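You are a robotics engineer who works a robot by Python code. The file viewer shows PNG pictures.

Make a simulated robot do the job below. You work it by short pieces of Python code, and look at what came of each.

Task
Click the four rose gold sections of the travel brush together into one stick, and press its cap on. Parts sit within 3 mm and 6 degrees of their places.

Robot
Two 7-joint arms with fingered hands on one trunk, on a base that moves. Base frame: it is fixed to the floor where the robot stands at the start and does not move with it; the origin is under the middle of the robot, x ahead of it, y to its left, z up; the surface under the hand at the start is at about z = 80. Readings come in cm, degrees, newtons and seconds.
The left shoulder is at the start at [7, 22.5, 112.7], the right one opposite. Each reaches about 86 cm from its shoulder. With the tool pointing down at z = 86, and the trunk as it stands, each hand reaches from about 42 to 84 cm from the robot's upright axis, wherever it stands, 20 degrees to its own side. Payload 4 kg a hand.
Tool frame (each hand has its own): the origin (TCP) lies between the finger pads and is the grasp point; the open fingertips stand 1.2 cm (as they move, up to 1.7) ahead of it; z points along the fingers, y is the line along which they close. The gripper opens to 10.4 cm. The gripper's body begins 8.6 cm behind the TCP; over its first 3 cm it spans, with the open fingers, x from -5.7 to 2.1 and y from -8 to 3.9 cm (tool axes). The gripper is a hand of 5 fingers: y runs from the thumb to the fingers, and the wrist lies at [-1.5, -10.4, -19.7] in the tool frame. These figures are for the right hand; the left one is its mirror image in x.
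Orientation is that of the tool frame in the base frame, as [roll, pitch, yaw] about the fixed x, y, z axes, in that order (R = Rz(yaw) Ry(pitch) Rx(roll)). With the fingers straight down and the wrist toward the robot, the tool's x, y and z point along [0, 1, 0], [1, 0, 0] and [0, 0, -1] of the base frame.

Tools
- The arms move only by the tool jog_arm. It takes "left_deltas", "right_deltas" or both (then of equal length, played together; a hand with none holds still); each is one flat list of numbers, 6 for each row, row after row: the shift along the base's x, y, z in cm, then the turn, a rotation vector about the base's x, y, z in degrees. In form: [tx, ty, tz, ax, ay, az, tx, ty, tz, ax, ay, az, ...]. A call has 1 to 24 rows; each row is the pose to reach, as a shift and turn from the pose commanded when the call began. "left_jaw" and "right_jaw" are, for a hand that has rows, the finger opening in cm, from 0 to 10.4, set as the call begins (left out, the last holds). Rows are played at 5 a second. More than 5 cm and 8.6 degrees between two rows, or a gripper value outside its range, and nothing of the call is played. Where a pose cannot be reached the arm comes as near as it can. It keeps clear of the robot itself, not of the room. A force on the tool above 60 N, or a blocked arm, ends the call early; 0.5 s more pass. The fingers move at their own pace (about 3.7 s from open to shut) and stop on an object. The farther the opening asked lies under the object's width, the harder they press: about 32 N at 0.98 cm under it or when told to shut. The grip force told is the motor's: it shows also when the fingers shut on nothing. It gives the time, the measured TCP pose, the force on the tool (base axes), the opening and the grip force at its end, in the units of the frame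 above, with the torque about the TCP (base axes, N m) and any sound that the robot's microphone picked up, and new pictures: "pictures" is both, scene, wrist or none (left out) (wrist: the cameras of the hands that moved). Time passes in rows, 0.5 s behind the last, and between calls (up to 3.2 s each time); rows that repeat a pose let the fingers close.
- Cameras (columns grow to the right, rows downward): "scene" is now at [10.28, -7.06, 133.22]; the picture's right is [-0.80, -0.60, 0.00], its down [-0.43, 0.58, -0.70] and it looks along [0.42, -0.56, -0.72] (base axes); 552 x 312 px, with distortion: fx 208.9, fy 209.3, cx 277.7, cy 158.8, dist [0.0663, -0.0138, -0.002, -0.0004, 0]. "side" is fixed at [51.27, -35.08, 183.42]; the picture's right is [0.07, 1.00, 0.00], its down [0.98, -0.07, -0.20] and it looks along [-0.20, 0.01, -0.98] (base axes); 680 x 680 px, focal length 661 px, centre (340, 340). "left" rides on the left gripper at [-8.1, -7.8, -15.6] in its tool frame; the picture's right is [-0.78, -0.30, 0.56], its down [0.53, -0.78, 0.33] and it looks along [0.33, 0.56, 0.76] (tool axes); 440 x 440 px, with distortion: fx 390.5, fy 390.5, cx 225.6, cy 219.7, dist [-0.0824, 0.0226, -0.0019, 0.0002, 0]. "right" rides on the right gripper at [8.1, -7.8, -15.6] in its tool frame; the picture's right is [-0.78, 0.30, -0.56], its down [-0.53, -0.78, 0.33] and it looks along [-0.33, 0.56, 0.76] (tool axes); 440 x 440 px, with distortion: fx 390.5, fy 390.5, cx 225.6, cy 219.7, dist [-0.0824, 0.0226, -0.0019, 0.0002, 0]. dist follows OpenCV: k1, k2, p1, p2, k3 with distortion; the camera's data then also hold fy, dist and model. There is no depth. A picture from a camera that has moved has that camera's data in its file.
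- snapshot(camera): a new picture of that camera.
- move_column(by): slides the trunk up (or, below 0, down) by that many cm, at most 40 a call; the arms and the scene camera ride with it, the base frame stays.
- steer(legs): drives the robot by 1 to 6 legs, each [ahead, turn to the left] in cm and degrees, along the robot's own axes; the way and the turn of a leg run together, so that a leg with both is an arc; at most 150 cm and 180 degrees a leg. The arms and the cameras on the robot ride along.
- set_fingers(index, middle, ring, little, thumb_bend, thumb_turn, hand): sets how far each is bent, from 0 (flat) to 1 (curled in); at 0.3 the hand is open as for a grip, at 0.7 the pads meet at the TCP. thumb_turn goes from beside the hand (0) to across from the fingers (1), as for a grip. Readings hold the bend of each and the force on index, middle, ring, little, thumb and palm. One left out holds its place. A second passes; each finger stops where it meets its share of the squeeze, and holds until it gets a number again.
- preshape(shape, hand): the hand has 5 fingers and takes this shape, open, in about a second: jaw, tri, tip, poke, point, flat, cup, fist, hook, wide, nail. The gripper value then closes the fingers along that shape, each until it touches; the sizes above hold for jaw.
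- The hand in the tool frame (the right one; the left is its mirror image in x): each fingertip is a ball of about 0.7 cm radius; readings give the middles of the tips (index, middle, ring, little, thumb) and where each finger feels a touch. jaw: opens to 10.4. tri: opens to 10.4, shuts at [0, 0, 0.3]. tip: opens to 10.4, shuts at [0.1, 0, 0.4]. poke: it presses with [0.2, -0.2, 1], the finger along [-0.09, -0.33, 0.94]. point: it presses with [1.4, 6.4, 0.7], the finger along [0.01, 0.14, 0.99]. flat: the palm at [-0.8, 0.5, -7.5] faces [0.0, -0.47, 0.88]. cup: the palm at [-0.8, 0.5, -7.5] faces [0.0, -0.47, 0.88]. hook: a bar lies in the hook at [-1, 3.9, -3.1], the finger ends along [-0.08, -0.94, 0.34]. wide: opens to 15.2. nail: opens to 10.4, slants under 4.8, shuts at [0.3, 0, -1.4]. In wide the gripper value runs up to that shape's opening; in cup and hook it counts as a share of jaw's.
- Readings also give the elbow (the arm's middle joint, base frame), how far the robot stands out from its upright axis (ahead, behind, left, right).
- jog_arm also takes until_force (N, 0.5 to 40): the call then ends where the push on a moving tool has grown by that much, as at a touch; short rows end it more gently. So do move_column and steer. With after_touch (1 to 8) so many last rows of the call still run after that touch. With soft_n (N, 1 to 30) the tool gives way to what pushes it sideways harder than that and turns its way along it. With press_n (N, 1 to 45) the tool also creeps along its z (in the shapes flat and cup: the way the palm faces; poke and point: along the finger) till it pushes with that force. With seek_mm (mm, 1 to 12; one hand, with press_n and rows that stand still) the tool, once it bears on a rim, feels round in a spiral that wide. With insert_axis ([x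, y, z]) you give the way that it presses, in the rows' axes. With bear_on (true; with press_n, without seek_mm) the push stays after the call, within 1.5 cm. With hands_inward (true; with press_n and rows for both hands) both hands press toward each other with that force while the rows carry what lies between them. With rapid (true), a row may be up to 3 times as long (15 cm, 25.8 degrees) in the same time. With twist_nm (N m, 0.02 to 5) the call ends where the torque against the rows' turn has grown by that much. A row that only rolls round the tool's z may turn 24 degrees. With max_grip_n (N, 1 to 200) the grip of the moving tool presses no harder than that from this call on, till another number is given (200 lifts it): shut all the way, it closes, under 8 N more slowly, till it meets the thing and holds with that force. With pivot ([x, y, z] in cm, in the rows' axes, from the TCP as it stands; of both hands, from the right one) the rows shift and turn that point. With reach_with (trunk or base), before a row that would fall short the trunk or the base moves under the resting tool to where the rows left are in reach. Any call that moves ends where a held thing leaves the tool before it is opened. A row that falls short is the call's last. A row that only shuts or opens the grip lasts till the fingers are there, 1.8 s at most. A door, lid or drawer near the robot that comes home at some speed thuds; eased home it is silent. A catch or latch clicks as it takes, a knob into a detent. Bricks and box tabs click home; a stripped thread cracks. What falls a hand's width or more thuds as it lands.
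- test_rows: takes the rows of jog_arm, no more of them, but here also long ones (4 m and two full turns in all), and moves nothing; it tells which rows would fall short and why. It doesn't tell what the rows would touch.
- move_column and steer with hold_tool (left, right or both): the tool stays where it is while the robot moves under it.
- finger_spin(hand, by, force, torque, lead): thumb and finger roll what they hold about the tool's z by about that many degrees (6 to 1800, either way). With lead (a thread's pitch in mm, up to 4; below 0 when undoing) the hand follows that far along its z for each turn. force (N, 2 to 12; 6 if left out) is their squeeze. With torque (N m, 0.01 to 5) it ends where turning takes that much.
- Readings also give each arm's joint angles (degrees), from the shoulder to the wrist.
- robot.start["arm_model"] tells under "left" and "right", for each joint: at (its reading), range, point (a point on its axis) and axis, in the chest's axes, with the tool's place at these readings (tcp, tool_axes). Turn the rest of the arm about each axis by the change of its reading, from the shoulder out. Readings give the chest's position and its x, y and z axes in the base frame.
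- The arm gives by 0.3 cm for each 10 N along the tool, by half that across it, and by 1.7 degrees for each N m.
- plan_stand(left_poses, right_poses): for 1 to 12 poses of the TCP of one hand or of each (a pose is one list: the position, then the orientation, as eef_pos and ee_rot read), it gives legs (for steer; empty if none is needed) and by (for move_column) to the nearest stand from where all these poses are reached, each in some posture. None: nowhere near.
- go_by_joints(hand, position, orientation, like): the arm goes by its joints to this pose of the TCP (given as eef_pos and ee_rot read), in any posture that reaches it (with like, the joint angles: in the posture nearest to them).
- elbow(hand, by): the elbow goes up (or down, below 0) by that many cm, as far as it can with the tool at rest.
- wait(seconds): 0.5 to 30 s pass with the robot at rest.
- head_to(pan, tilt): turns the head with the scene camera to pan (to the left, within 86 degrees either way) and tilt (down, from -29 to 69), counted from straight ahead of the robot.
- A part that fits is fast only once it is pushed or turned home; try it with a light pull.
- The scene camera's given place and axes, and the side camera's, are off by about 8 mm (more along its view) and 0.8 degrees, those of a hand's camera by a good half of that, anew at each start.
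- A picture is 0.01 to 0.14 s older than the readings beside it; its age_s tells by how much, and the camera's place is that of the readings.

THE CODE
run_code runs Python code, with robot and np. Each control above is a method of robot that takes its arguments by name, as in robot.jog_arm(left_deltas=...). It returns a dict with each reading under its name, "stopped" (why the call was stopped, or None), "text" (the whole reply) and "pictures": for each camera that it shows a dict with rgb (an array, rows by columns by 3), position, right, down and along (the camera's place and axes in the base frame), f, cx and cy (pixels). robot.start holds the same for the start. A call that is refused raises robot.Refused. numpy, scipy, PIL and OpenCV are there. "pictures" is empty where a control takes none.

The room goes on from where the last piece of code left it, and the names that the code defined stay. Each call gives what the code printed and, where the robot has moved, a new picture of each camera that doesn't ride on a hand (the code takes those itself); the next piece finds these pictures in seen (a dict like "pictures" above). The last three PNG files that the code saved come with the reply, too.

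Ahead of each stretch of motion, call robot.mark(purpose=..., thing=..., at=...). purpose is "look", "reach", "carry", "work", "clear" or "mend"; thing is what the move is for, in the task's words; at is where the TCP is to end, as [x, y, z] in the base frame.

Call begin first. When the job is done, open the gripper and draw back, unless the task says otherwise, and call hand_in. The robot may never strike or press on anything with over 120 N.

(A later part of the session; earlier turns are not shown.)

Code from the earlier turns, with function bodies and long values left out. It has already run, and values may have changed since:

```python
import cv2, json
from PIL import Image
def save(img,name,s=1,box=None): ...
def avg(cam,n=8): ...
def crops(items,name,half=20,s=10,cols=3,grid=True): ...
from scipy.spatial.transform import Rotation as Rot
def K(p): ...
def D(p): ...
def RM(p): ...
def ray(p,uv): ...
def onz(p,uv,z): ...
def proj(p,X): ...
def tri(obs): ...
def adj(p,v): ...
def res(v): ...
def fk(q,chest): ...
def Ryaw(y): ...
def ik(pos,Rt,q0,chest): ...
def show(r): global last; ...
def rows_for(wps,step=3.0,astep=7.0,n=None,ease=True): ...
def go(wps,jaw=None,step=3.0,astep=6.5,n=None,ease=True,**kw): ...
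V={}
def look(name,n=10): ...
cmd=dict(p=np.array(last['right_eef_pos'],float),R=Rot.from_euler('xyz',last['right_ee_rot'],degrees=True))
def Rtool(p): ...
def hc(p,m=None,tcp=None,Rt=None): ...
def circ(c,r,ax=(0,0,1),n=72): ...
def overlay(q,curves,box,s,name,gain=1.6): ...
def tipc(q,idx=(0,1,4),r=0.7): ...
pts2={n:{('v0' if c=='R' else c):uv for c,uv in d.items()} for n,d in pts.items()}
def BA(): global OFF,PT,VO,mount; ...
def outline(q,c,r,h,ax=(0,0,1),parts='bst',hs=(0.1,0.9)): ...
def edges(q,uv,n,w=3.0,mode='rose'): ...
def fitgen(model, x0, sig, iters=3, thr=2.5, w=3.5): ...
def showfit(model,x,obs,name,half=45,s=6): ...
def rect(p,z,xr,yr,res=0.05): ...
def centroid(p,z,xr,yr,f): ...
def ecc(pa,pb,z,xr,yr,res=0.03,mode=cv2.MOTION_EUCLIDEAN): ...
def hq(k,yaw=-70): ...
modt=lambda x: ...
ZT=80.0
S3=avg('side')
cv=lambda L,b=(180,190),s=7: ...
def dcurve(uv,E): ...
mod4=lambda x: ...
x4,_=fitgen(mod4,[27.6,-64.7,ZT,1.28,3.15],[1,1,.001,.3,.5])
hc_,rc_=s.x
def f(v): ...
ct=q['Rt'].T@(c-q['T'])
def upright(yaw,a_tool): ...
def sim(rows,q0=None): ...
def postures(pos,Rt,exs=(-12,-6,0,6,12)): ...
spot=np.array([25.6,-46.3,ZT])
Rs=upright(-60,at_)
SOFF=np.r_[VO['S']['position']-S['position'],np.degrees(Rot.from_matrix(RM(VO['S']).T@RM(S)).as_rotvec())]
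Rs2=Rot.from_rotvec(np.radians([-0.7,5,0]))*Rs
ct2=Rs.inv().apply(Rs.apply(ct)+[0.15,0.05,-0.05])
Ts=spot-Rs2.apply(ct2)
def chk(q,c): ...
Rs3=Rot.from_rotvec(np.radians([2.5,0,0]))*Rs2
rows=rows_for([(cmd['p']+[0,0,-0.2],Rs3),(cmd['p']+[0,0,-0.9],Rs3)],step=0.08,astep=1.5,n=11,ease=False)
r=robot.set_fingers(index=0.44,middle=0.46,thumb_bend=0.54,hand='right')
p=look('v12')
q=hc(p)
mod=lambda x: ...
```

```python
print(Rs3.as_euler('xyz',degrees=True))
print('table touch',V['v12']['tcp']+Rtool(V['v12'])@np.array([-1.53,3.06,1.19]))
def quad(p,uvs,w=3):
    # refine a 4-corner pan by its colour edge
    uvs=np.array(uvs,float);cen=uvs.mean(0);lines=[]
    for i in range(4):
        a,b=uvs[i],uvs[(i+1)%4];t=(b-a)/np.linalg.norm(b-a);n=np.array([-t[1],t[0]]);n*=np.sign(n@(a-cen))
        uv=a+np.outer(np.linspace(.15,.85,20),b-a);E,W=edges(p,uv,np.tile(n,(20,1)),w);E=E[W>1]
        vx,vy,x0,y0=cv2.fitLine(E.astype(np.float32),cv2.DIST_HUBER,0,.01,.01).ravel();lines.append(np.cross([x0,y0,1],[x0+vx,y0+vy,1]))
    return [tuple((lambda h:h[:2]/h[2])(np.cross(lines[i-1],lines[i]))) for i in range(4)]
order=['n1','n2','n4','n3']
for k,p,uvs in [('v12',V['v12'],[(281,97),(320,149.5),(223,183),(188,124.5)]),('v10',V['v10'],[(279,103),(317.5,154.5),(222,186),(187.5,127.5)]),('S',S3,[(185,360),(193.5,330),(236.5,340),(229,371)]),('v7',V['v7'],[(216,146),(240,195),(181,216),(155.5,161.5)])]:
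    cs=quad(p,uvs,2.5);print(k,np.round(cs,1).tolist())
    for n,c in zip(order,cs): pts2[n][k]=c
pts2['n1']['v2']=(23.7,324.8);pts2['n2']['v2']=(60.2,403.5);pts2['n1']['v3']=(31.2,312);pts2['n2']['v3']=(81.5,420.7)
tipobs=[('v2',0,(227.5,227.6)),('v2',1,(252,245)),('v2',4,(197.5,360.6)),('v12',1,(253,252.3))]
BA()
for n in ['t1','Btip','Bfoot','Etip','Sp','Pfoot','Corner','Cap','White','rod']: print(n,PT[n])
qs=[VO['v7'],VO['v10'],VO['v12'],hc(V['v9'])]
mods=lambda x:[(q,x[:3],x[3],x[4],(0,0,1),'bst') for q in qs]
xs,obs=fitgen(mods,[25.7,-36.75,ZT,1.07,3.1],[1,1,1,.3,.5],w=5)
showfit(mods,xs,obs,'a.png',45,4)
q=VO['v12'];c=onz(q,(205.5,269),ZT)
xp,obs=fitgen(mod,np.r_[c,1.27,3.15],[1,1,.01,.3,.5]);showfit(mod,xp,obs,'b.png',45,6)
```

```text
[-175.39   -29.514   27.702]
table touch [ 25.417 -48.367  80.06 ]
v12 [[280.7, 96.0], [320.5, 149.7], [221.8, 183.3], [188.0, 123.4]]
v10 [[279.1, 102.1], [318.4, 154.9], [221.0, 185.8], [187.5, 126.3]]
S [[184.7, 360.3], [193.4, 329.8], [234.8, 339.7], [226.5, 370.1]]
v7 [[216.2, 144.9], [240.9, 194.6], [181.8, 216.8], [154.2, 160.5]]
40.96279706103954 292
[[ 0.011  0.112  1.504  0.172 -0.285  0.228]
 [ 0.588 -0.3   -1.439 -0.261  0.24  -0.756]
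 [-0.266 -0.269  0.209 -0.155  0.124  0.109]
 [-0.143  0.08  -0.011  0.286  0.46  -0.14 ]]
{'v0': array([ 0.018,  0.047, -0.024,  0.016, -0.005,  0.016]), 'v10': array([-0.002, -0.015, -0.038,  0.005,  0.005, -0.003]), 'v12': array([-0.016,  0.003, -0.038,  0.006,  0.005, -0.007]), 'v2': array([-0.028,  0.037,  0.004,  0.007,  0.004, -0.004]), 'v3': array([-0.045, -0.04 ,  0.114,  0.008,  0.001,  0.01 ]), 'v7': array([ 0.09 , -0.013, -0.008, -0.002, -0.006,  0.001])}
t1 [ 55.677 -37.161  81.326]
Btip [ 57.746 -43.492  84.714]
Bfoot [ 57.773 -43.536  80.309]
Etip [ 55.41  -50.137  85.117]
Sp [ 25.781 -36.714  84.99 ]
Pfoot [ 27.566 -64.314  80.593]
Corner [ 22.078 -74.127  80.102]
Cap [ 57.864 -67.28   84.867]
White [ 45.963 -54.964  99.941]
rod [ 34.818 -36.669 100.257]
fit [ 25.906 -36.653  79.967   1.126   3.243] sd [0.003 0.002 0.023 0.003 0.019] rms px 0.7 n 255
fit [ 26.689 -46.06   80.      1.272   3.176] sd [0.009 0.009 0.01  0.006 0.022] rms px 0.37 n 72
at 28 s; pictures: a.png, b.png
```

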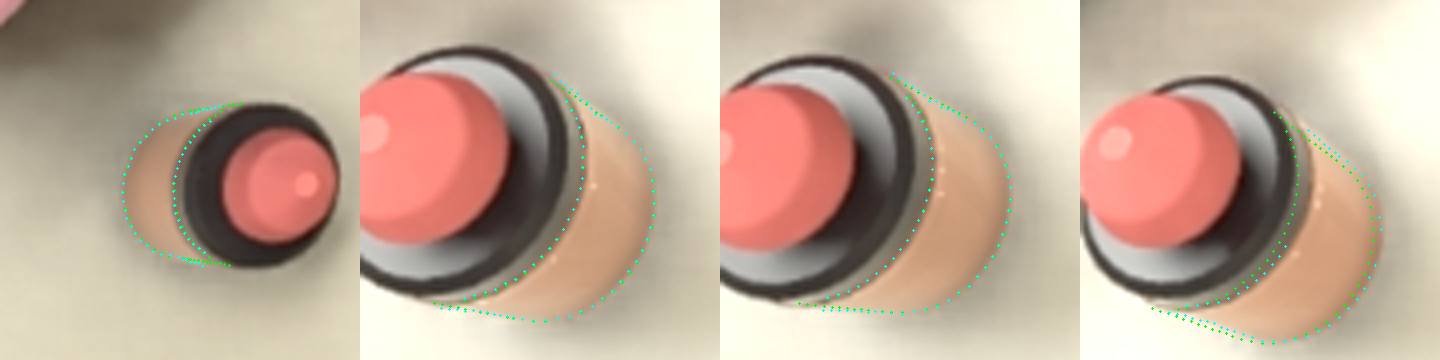

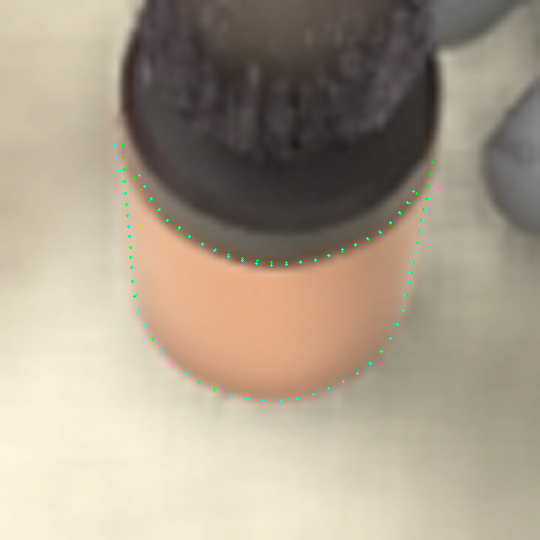

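```python
cmd['p']=np.array([24.545,-45.524,81.9]);cmd['R']=Rs3
YAW=-60
robot.mark(purpose='mend',thing='powder section: grip anew, upright and lighter',at=[26.7,-46.06,82.4])
Rm=Rot.from_rotvec(0.25*(Ryaw(YAW)*Rs3.inv()).as_rotvec())*Rs3
go([((25.7,-46.1,82.6),Rm),((26.69,-46.06,82.4),YAW)],jaw=6.2,step=0.6,astep=3.5)
def lk(name,n=10):
    p=look(name,n);p['cmd']=cmd['p'].copy();p['cmdR']=cmd['R'];return hq(name)
q=lk('v13')
x,obs=fitgen(mod,xp,[1,1,.001,.3,.5],w=5);print('in tool',q['Rt'].T@(x[:3]-q['T']));showfit(mod,x,obs,'a.png',55,6)
```

```text
t 30.9 stopped None
  eef_pos [26.65, -46.04, 82.43]
  ee_rot [179.6, -0.2, 29.7]
  ft_force [-1.0, 0.7, 0.2]
  wrist_torque [-0.03, 0.04, -0.01]
  gripper_width 6.23
  finger_force 0.2
  finger forces [0.0, 0.0, 0.0, 0.0, 0.0, 0.1]
  fingertips [[0.88, 3.75, 0.43], [-0.92, 3.94, 0.45], [-2.54, -0.73, -5.45], [-3.57, -0.84, -6.18], [0.08, -3.94, 0.29]]
  joint angles [-40.1, 34.9, 5.6, 114.1, -7.6, -64.3, 84.7]
  elbow [-8.84, -41.54, 113.1]
  | right_bend: [0.46, 0.46, 0.95, 0.96, 0.46, 0.99]
  | right joints allow a turn about the tool's z of: [230.0, -340.0]
  | trunk travel left (down, up): [-84.2, 9.8]
  | chest position: [0.09, -0.03, 134.65]
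cmd [ 26.69 -46.06  82.4 ]
fit [ 26.683 -46.06   80.      1.275   3.173] sd [0.005 0.01  0.001 0.005 0.015] rms px 0.33 n 71
in tool [-0.006 -0.003  2.4  ]
at 31 s; pictures: scene, side, w.png, a.png
```

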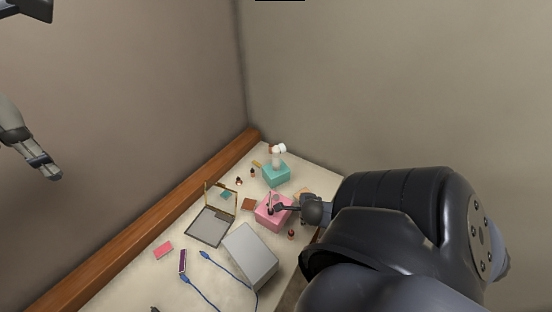

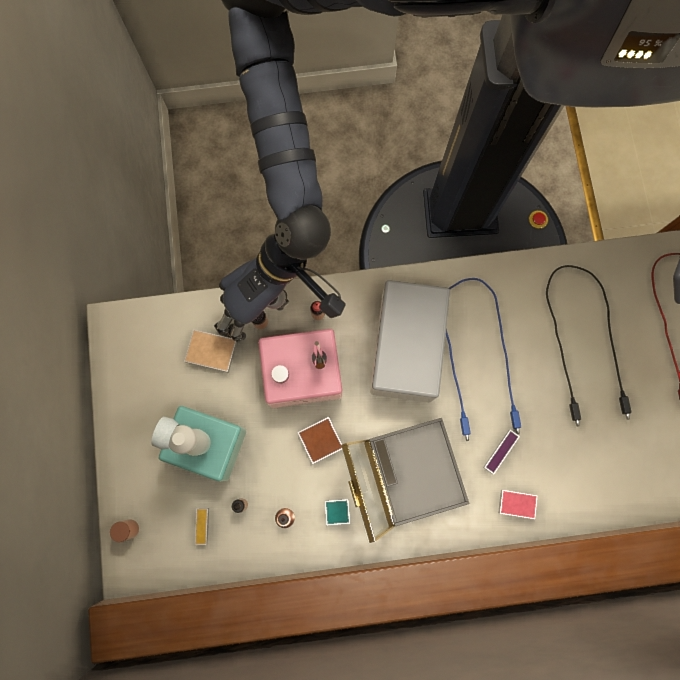

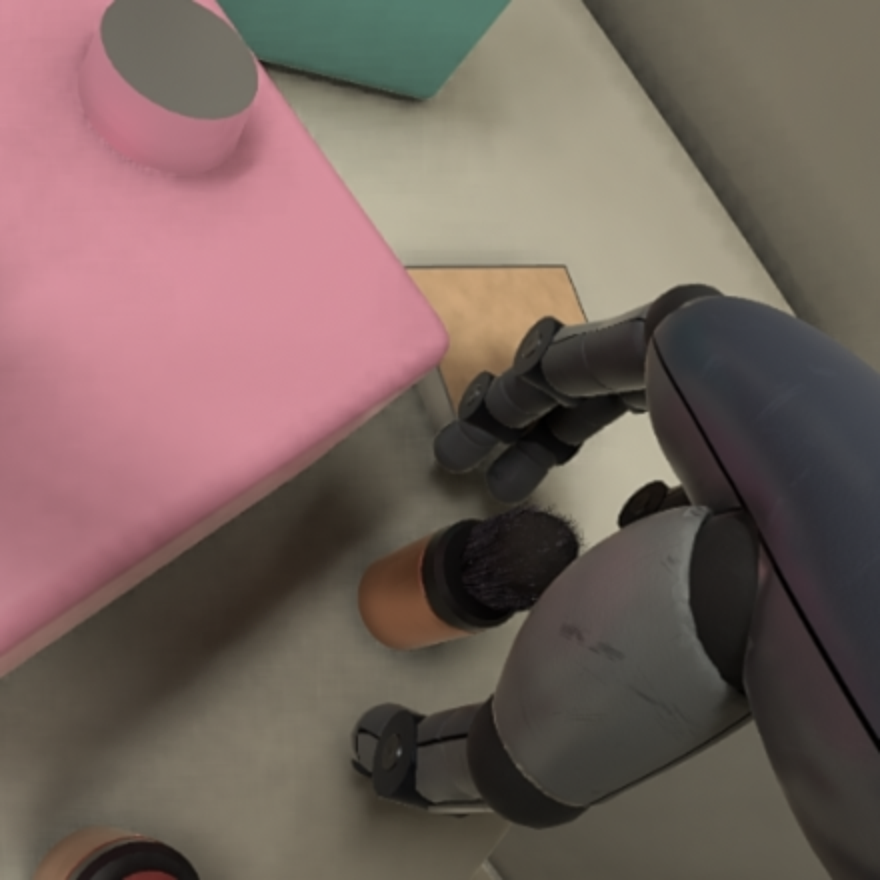

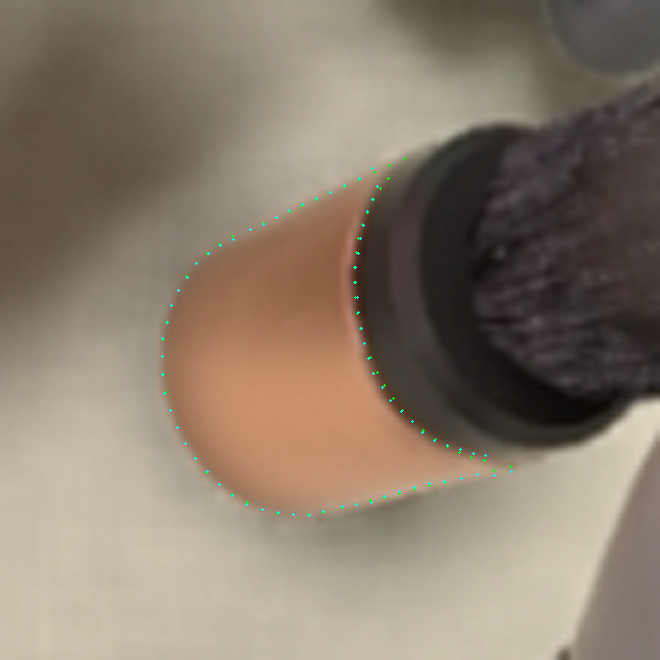

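```python
r=robot.jog_arm(right_deltas=[0.]*6*3,right_jaw=1.2,max_grip_n=14);show(r)
q=lk('v14')
x,obs=fitgen(modt,np.r_[x[:3],1.275,3.173,0,0],[1,1,.02,.005,.01,.1,.1],w=5);print('in tool',q['Rt'].T@(x[:3]-q['T']),q['Rt'].T@[x[5],x[6],1])
showfit(modt,x,obs,'a.png',55,6)
```

```text
t 33.0 stopped None
  eef_pos [26.65, -46.05, 82.42]
  ee_rot [179.7, -0.3, 29.7]
  ft_force [0.0, 0.4, -0.8]
  wrist_torque [-0.02, 0.0, 0.02]
  gripper_width 1.91
  finger_force 13.8
  finger forces [7.1, 6.5, 0.0, 0.0, 12.3, 0.1]
  fingertips [[0.92, 1.4, 0.41], [-0.88, 1.52, 0.43], [-2.46, -0.57, -6.31], [-3.73, -0.6, -6.88], [0.0, -1.76, 0.17]]
  joint angles [-40.2, 34.9, 5.6, 114.0, -7.6, -64.3, 84.7]
  elbow [-8.8, -41.73, 113.04]
  | right_mean force: [-0.13, 0.06, 0.05]
  | right_bend: [0.64, 0.64, 1.0, 1.0, 0.61, 1.0]
  | right_touch: [[0.58, 1.01, 0.42], [-0.71, 1.16, 0.26], -, -, [0.16, -1.19, 0.27]]
  | right joints allow a turn about the tool's z of: [230.0, -340.0]
  | trunk travel left (down, up): [-84.2, 9.8]
  | chest position: [0.07, -0.05, 134.65]
fit [ 26.585 -46.022  80.002   1.276   3.174   0.014  -0.022] sd [0.009 0.014 0.02  0.005 0.01  0.003 0.004] rms px 0.36 n 56
in tool [-0.072 -0.086  2.398] [ 0.001  0.027 -1.   ]
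at 33 s; pictures: scene, side, w.png, a.png
```

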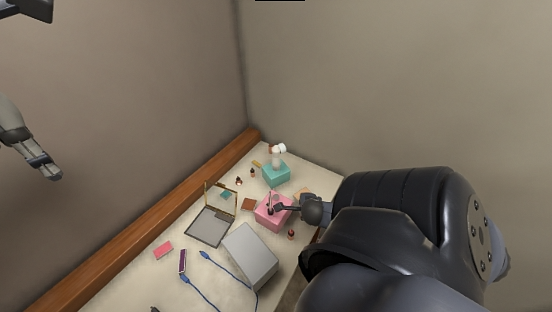

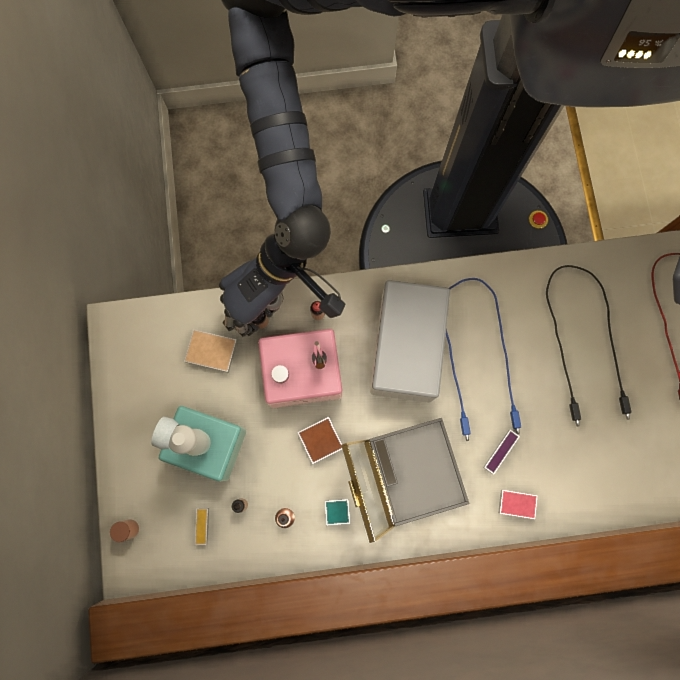

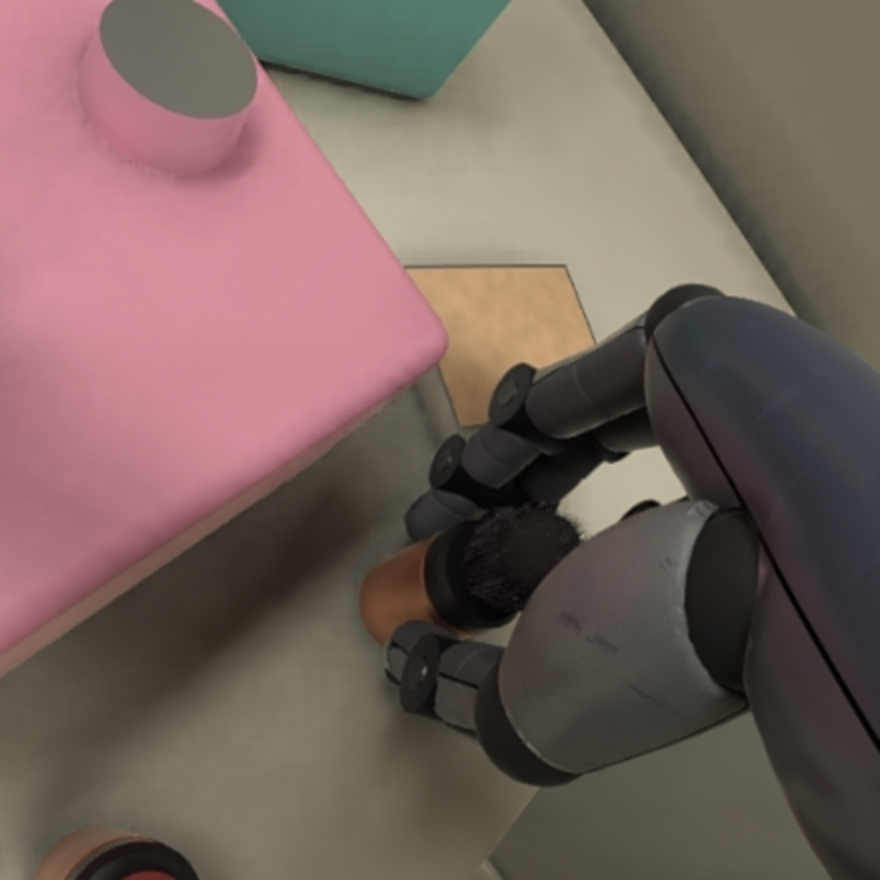

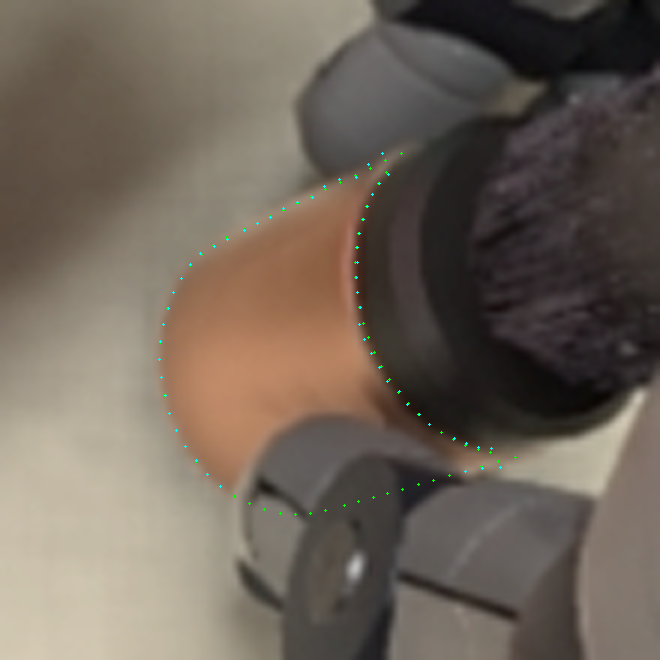

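```python
cmd['R']=Rot.from_matrix(hc(V['v14'])['Rt'])
HB=q['Rt'].T@(x[:3]-q['T']);HA=q['Rt'].T@[x[5],x[6],1];HA/=np.linalg.norm(HA)
Ru=upright(YAW,HA);SP=np.array([25.9,-36.65,ZT])
T1=SP+[0,0,5.7]-Ru.apply(HB)
robot.mark(purpose='carry',thing='powder section onto the sponge section',at=[25.9,-36.65,85.6])
go([((26.6,-45.6,86),Ru),((26.2,-41,88.6),Ru),(T1,Ru)],step=1.6)
q=lk('v15')
def held(q,hb,ha): return q['T']+q['Rt']@hb,q['Rt']@ha
def pair(q,hb,ha,rh,hh,tgt,rt,ht,partsH='bst',partsT='bst',sz=.02,name='a.png',half=70,s=7):
    c,a=held(q,hb,ha)
    m=lambda x:[(q,x[:3],rh,hh,(x[3],x[4],1),partsH),(q,(x[5],x[6],tgt[2]),rt,ht,(0,0,1),partsT)]
    x,obs=fitgen(m,np.r_[c,a[:2]/a[2],tgt[:2]],[1,1,sz,.1,.1,1,1],w=5);showfit(m,x,obs,name,half,s)
    a=np.array([x[3],x[4],1]);a/=np.linalg.norm(a)
    print('held in tool',q['Rt'].T@(x[:3]-q['T']),q['Rt'].T@a,'target-held',x[5:7]-x[:2]);return x
x=pair(q,HB,HA,1.275,3.173,SP,1.125,3.2)
```

```text
t 35.6 stopped None
  eef_pos [25.89, -36.57, 88.17]
  ee_rot [178.4, 0.3, 30.0]
  ft_force [0.0, 0.1, 0.0]
  wrist_torque [0.02, 0.03, 0.05]
  gripper_width 1.91
  finger_force 13.9
  finger forces [7.0, 6.6, 0.1, 0.1, 12.2, 0.0]
  fingertips [[0.92, 1.4, 0.41], [-0.88, 1.52, 0.43], [-2.52, -0.5, -6.5], [-3.72, -0.51, -6.91], [0.0, -1.76, 0.17]]
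  joint angles [-39.3, 28.7, -3.7, 131.1, -19.2, -82.4, 84.5]
  elbow [-9.63, -38.17, 111.17]
  | right_bend: [0.64, 0.64, 1.0, 1.0, 0.61, 1.0]
  | right_touch: [[0.62, 1.01, 0.33], [-0.64, 1.11, 0.36], -, -, [0.14, -1.29, 0.14]]
  | right joints allow a turn about the tool's z of: [70.0, -70.0]
  | trunk travel left (down, up): [-84.2, 9.8]
  | chest position: [-0.01, -0.03, 134.79]
cmd [ 25.971 -36.634  88.099]
fit [ 25.891 -36.564  85.704   0.011  -0.018  25.922 -36.638] sd [0.008 0.023 0.02  0.003 0.006 0.005 0.006] rms px 0.48 n 127
held in tool [-0.036 -0.165  2.392] [ 0.002  0.047 -0.999] target-held [ 0.031 -0.074]
at 36 s; pictures: scene, side, w.png, a.png
```

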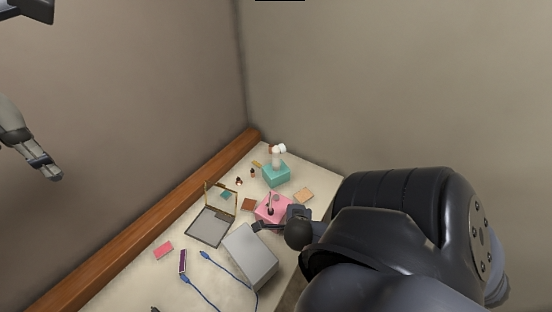

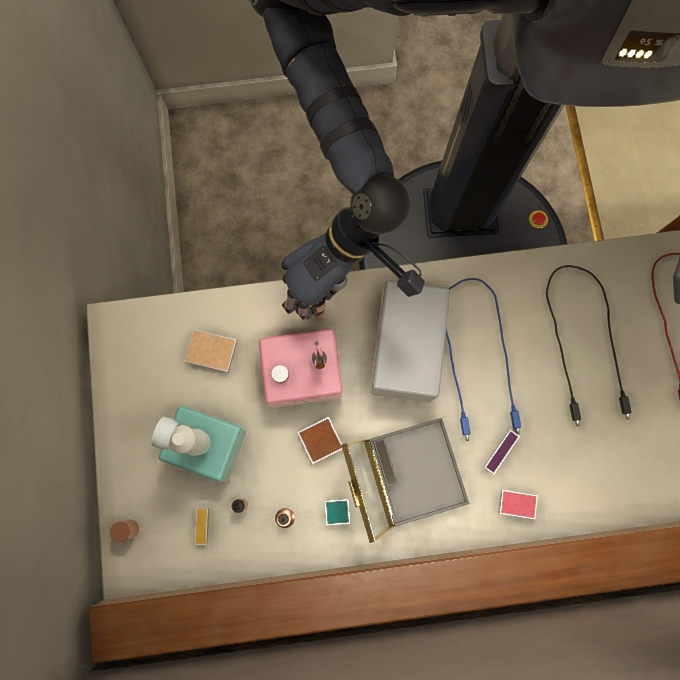

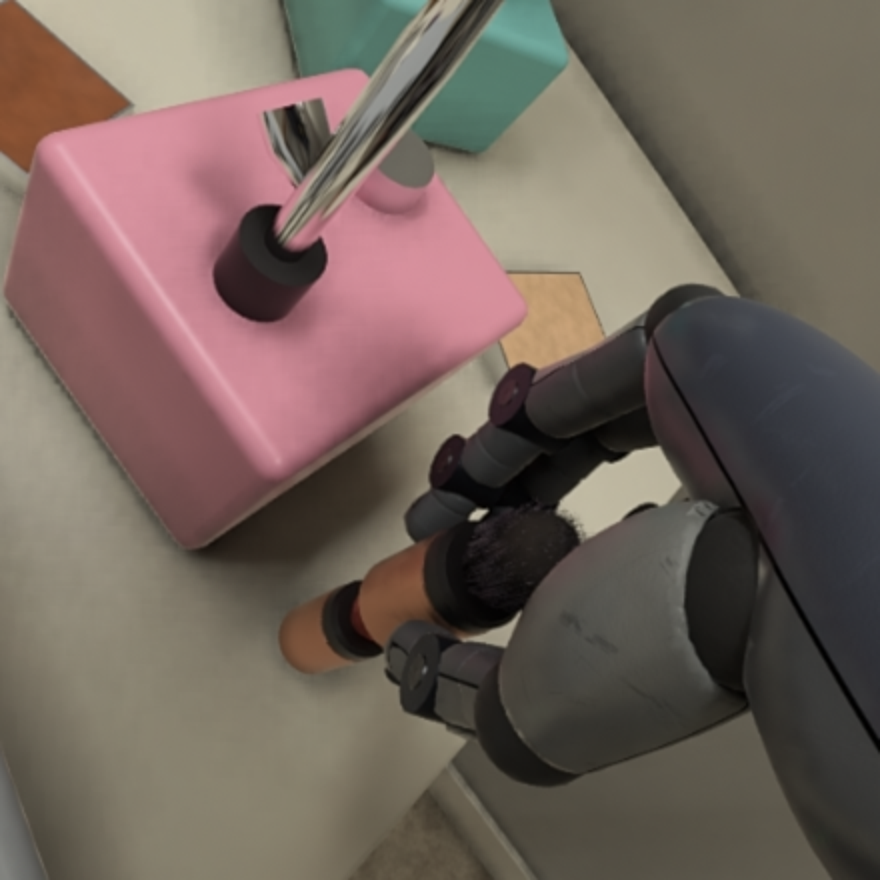

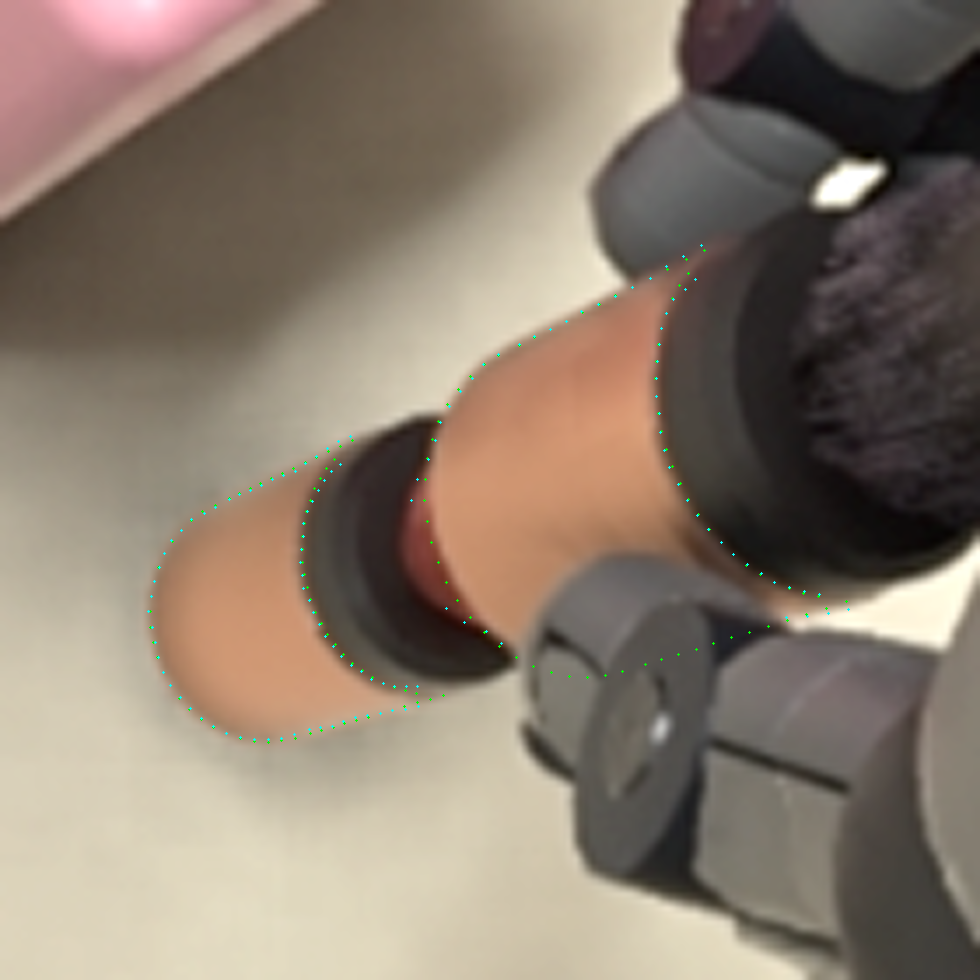

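```python
def lower(dxy,dz_fast,dz_slow,F,step=0.1,fast=0.4,**kw):
    n1=max(1,int(np.ceil(dz_fast/fast)));n2=int(np.ceil(dz_slow/step))
    rows=[[dxy[0]*min(1,2*(i+1)/n1),dxy[1]*min(1,2*(i+1)/n1),-dz_fast*(i+1)/n1,0,0,0] for i in range(n1)] if dz_fast>0 else []
    rows+=[[dxy[0],dxy[1],-dz_fast-dz_slow*(i+1)/n2,0,0,0] for i in range(n2)]
    r=robot.jog_arm(right_deltas=[float(v) for v in np.ravel(rows)],until_force=F,**kw);show(r)
    cmd['p']=cmd['p']+rows[-1][:3]
    if r['stopped']: cmd['p'][2]=r['right_eef_pos'][2]
    return r
robot.mark(purpose='work',thing='click the powder section onto the sponge section',at=[26.0,-36.65,85.6])
r=lower((0.025,-0.02),1.3,1.3,3.0)
q=lk('v16')
c,a=held(q,HB,HA)
overlay(q,[circ(c,1.275,a),circ(c+a*3.173,1.275,a),circ(SP+[.02,.01,0],1.125)],(135,235,285,355),7,'a.png');
```

```text
t 39.3 stopped None
  eef_pos [25.89, -36.79, 85.55]
  ee_rot [178.4, 0.3, 30.0]
  ft_force [-0.2, 0.7, 0.8]
  wrist_torque [0.02, 0.0, -0.01]
  gripper_width 1.83
  finger_force 14.0
  finger forces [5.6, 5.1, 0.1, 0.1, 11.4, 0.0]
  fingertips [[0.92, 1.4, 0.41], [-1.09, 1.43, 0.32], [-2.44, -0.4, -6.53], [-3.72, -0.51, -6.91], [0.0, -1.76, 0.17]]
  joint angles [-38.6, 28.2, -5.4, 126.2, -20.7, -78.6, 86.6]
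  elbow [-9.45, -37.72, 110.87]
  | right_bend: [0.65, 0.64, 1.0, 1.0, 0.61, 1.0]
  | right_touch: [[0.72, 1.02, 0.34], [-0.69, 0.94, 0.3], -, -, [0.18, -1.3, 0.34]]
  | right joints allow a turn about the tool's z of: [80.0, -340.0]
  | trunk travel left (down, up): [-84.2, 9.8]
  | chest position: [-0.01, -0.04, 134.76]
at 39 s; pictures: scene, side, w.png, a.png
```

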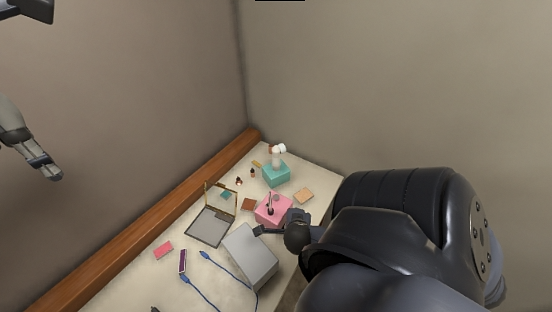

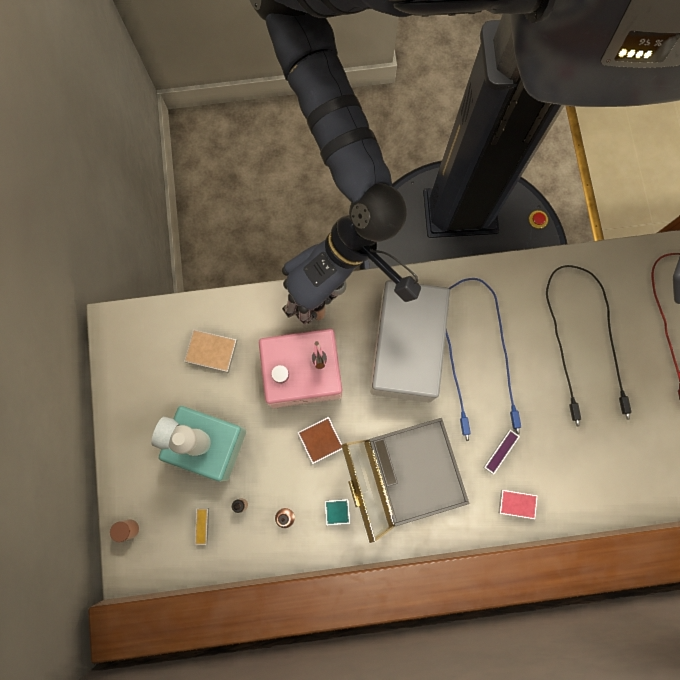

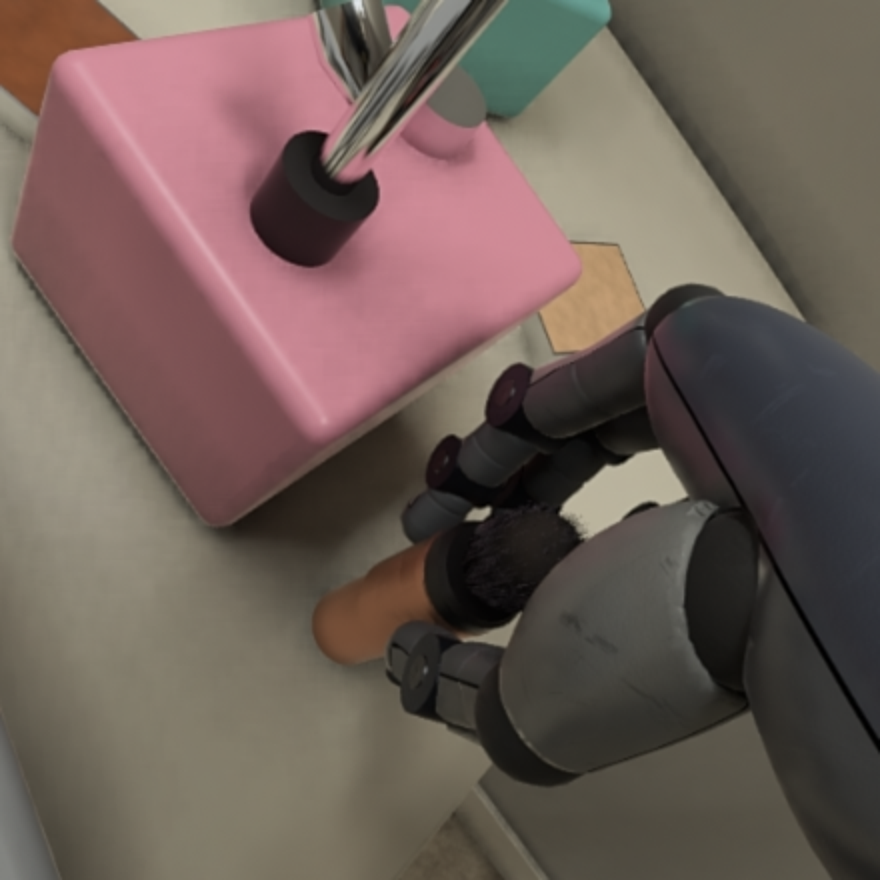

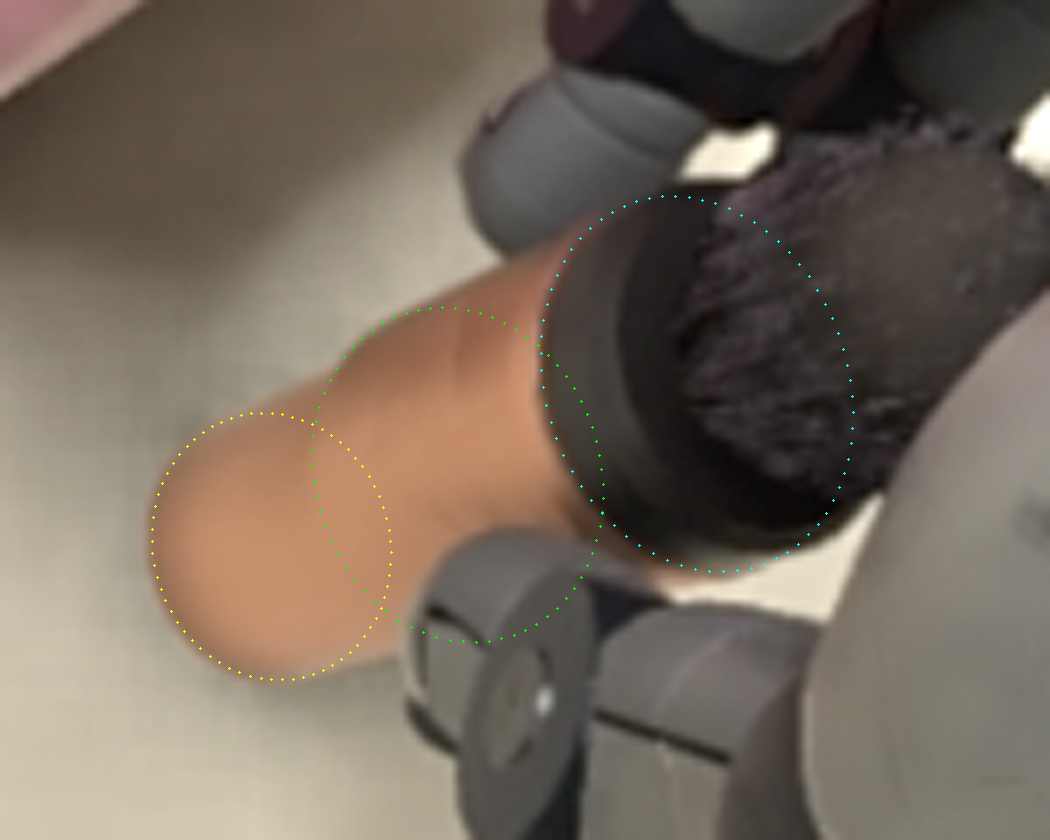

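```python
r=lower((0,0),0,0.8,10.0,step=0.08)
q=lk('v17')
c,a=held(q,HB,HA)
overlay(q,[circ(c,1.275,a),circ(c+a*3.173,1.275,a),circ(SP+[.02,.01,0],1.125)],(135,235,285,355),7,'a.png');
```

```text
t 41.8 stopped stopped in row 10 (right hand): the force on the tool changed by as much as was asked; the commanded pose now lies on the row's line, as far along as the tool got
  eef_pos [26.03, -36.62, 85.31]
  ee_rot [178.4, 0.2, 30.2]
  ft_force [-1.0, -0.2, 1.8]
  wrist_torque [0.06, -0.01, 0.01]
  gripper_width 1.96
  finger_force 14.4
  finger forces [7.7, 6.8, 0.0, 0.0, 12.9, 0.0]
  fingertips [[0.87, 1.37, 0.42], [-1.09, 1.43, 0.32], [-2.44, -0.4, -6.53], [-3.72, -0.51, -6.91], [0.0, -1.76, 0.17]]
  joint angles [-38.4, 28.0, -5.4, 125.8, -20.8, -78.3, 86.5]
  elbow [-9.57, -37.96, 110.65]
  | right_bend: [0.65, 0.65, 1.0, 1.0, 0.62, 1.0]
  | right_touch: [[0.56, 1.07, 0.45], [-0.75, 1.01, 0.36], -, -, [0.06, -1.33, 0.25]]
  | right joints allow a turn about the tool's z of: [80.0, -340.0]
  | trunk travel left (down, up): [-84.2, 9.8]
  | chest position: [-0.04, 0.0, 134.75]
  | heard: snap
  | stopped in row 10 (right hand): the force on the tool changed by as much as was asked; the commanded pose now lies on the row's line, as far along as the tool got
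at 42 s; pictures: scene, side, w.png, a.png
```

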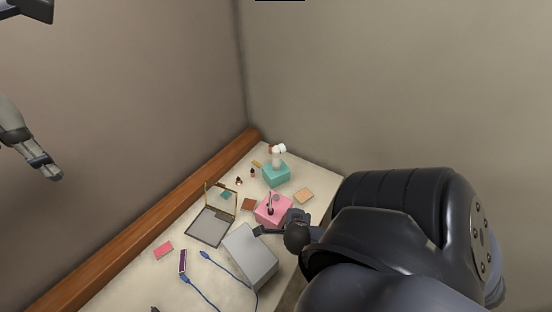

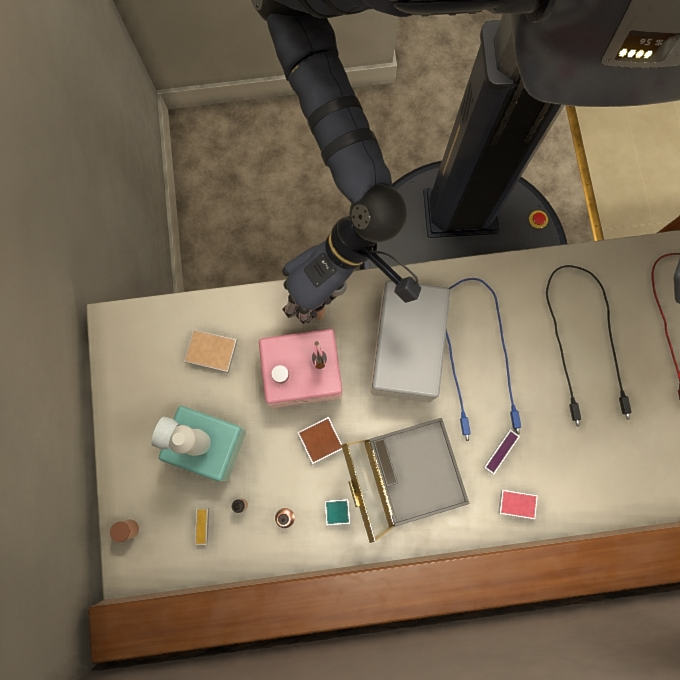

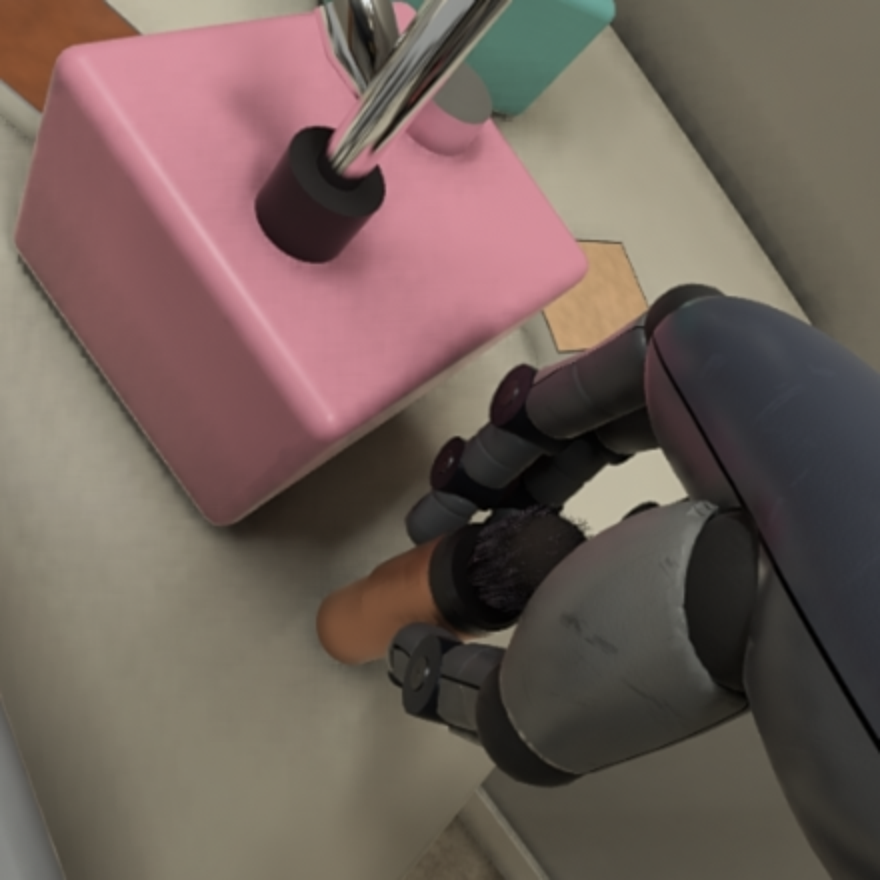

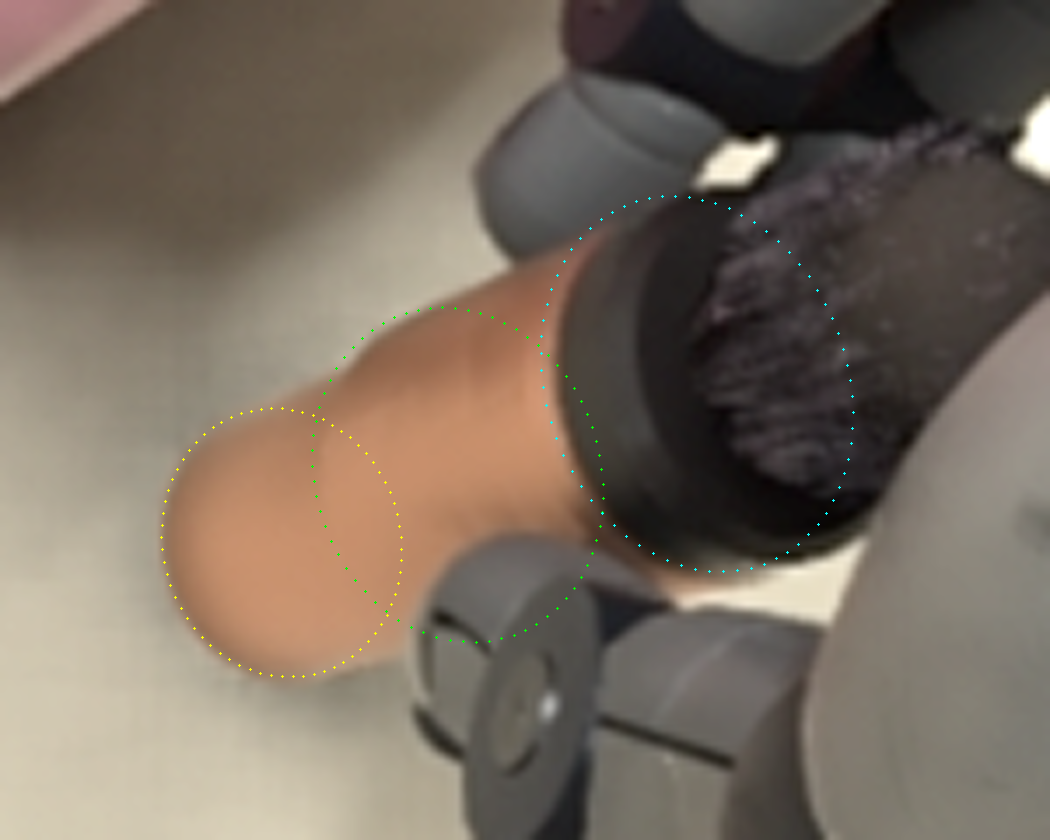

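```python
def stack(q,c,a,segs):
    a=np.array(a,float);a/=np.linalg.norm(a);c=np.array(c,float);o=[];z=0
    for i,(r,h) in enumerate(segs):
        o.append((q,c+a*z,r,h if i==len(segs)-1 else h*0.8,a,('b' if i==0 else '')+'s'+('t' if i==len(segs)-1 else '')));z+=h
    return o
m=lambda x:stack(q,x[:3],(x[3],x[4],1),[(1.125,x[5]),(1.275,3.173)])
x,obs=fitgen(m,np.r_[SP,0,0,3.15],[1,1,.01,.01,.01,.1]);showfit(m,x,obs,'a.png',70,5)
H1=x[5];HB=q['Rt'].T@(x[:3]-q['T']);HA=q['Rt'].T@[x[3],x[4],1];HA/=np.linalg.norm(HA);print(HB,HA)
EY=np.array([55.41,-50.14,ZT])
robot.mark(purpose='carry',thing='powder and sponge sections onto the eye brush section',at=[55.4,-50.1,88.5])
go([(cmd['p']+[0,0,2.0],cmd['R'])],n=4)
q=lk('v18');c,a=held(q,HB,HA)
x,obs=fitgen(m,np.r_[c,a[:2],H1],[1,1,.05,.1,.1,.01]);showfit(m,x,obs,'b.png',70,5)
print(q['Rt'].T@(x[:3]-q['T']),q['Rt'].T@[x[3],x[4],1])
wps=[((26.2,-37.5,92),Ru),((28.5,-42,97.5),Ru),((35,-45,99.5),Ru),((46,-45.5,99.5),Ru),((53.5,-48.3,96.5),Ru),((55.4,-50.1,92.5),Ru)]
rows=rows_for(wps,step=2.5);print(len(rows));print(robot.test_rows(right_deltas=list(map(float,rows.ravel())))['text'])
for n in [6,10,14,18,len(rows)]: print(cmd['p']+rows[n-1,:3],sim(rows[:n]))
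```

```text
fit [ 25.897 -36.638  79.998  -0.007   0.004   3.089] sd [0.006 0.009 0.01  0.002 0.007 0.07 ] rms px 0.31 n 84
[-0.083 -0.205  5.309] [-0.003  0.02  -1.   ]
t 42.8 stopped None
  eef_pos [25.9, -36.71, 87.26]
  ee_rot [178.4, 0.2, 30.2]
  ft_force [-1.2, -0.2, 0.1]
  wrist_torque [-0.01, 0.04, -0.02]
  gripper_width 1.96
  finger_force 14.1
  finger forces [7.4, 6.5, 0.1, 0.0, 12.4, 0.0]
  fingertips [[0.87, 1.37, 0.42], [-1.09, 1.43, 0.32], [-2.44, -0.4, -6.53], [-3.72, -0.51, -6.91], [0.0, -1.76, 0.17]]
  joint angles [-39.2, 28.4, -4.0, 129.4, -19.6, -80.9, 85.0]
  elbow [-9.94, -38.14, 111.14]
  | right_bend: [0.65, 0.65, 1.0, 1.0, 0.62, 1.0]
  | right_touch: [[0.62, 1.01, 0.39], [-0.77, 0.99, 0.28], -, -, [0.03, -1.32, 0.15]]
  | right joints allow a turn about the tool's z of: [70.0, -80.0]
  | trunk travel left (down, up): [-84.2, 9.8]
  | chest position: [-0.01, -0.05, 134.76]
cmd [ 25.996 -36.654  87.31 ]
fit [ 25.86  -36.779  81.924  -0.001   0.028   3.089] sd [0.009 0.031 0.066 0.002 0.003 0.01 ] rms px 0.36 n 84
[-0.186 -0.103  5.385] [ 0.015  0.002 -1.   ]
22
every row is in reach
right fingertips at the last pose, as now bent (base frame): [[56.7, -50.9, 92.1], [55.2, -51.9, 92.2], [52.9, -50.8, 99.0], [51.8, -51.3, 99.5], [54.4, -48.5, 92.2]]
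[ 27.545 -40.636  96.294] (array([-40.,  35.,  11., 141.,  -4., -91.,  78.]), array([ -9., -42., 113.]), array([ 21., -32., 116.]))
[ 34.848 -44.984  99.499] (array([-24.,  42.,  13., 132.,   8., -96.,  73.]), array([ -1., -45., 112.]), array([ 28., -36., 119.]))
[ 44.773 -45.41   99.5  ] (array([  1.,  42.,  -1., 116.,   7., -98.,  69.]), array([  9., -45., 110.]), array([ 38., -37., 119.]))
[ 52.807 -47.873  97.086] (array([ 15.,  39.,  -8.,  95.,   5., -89.,  65.]), array([ 16., -43., 110.]), array([ 46., -39., 117.]))
[ 55.4 -50.1  92.5] (array([ 19.,  36., -10.,  82.,   3., -79.,  65.]), array([ 18., -42., 110.]), array([ 49., -41., 112.]))
at 43 s; pictures: scene, side, a.png, w.png, b.png
```

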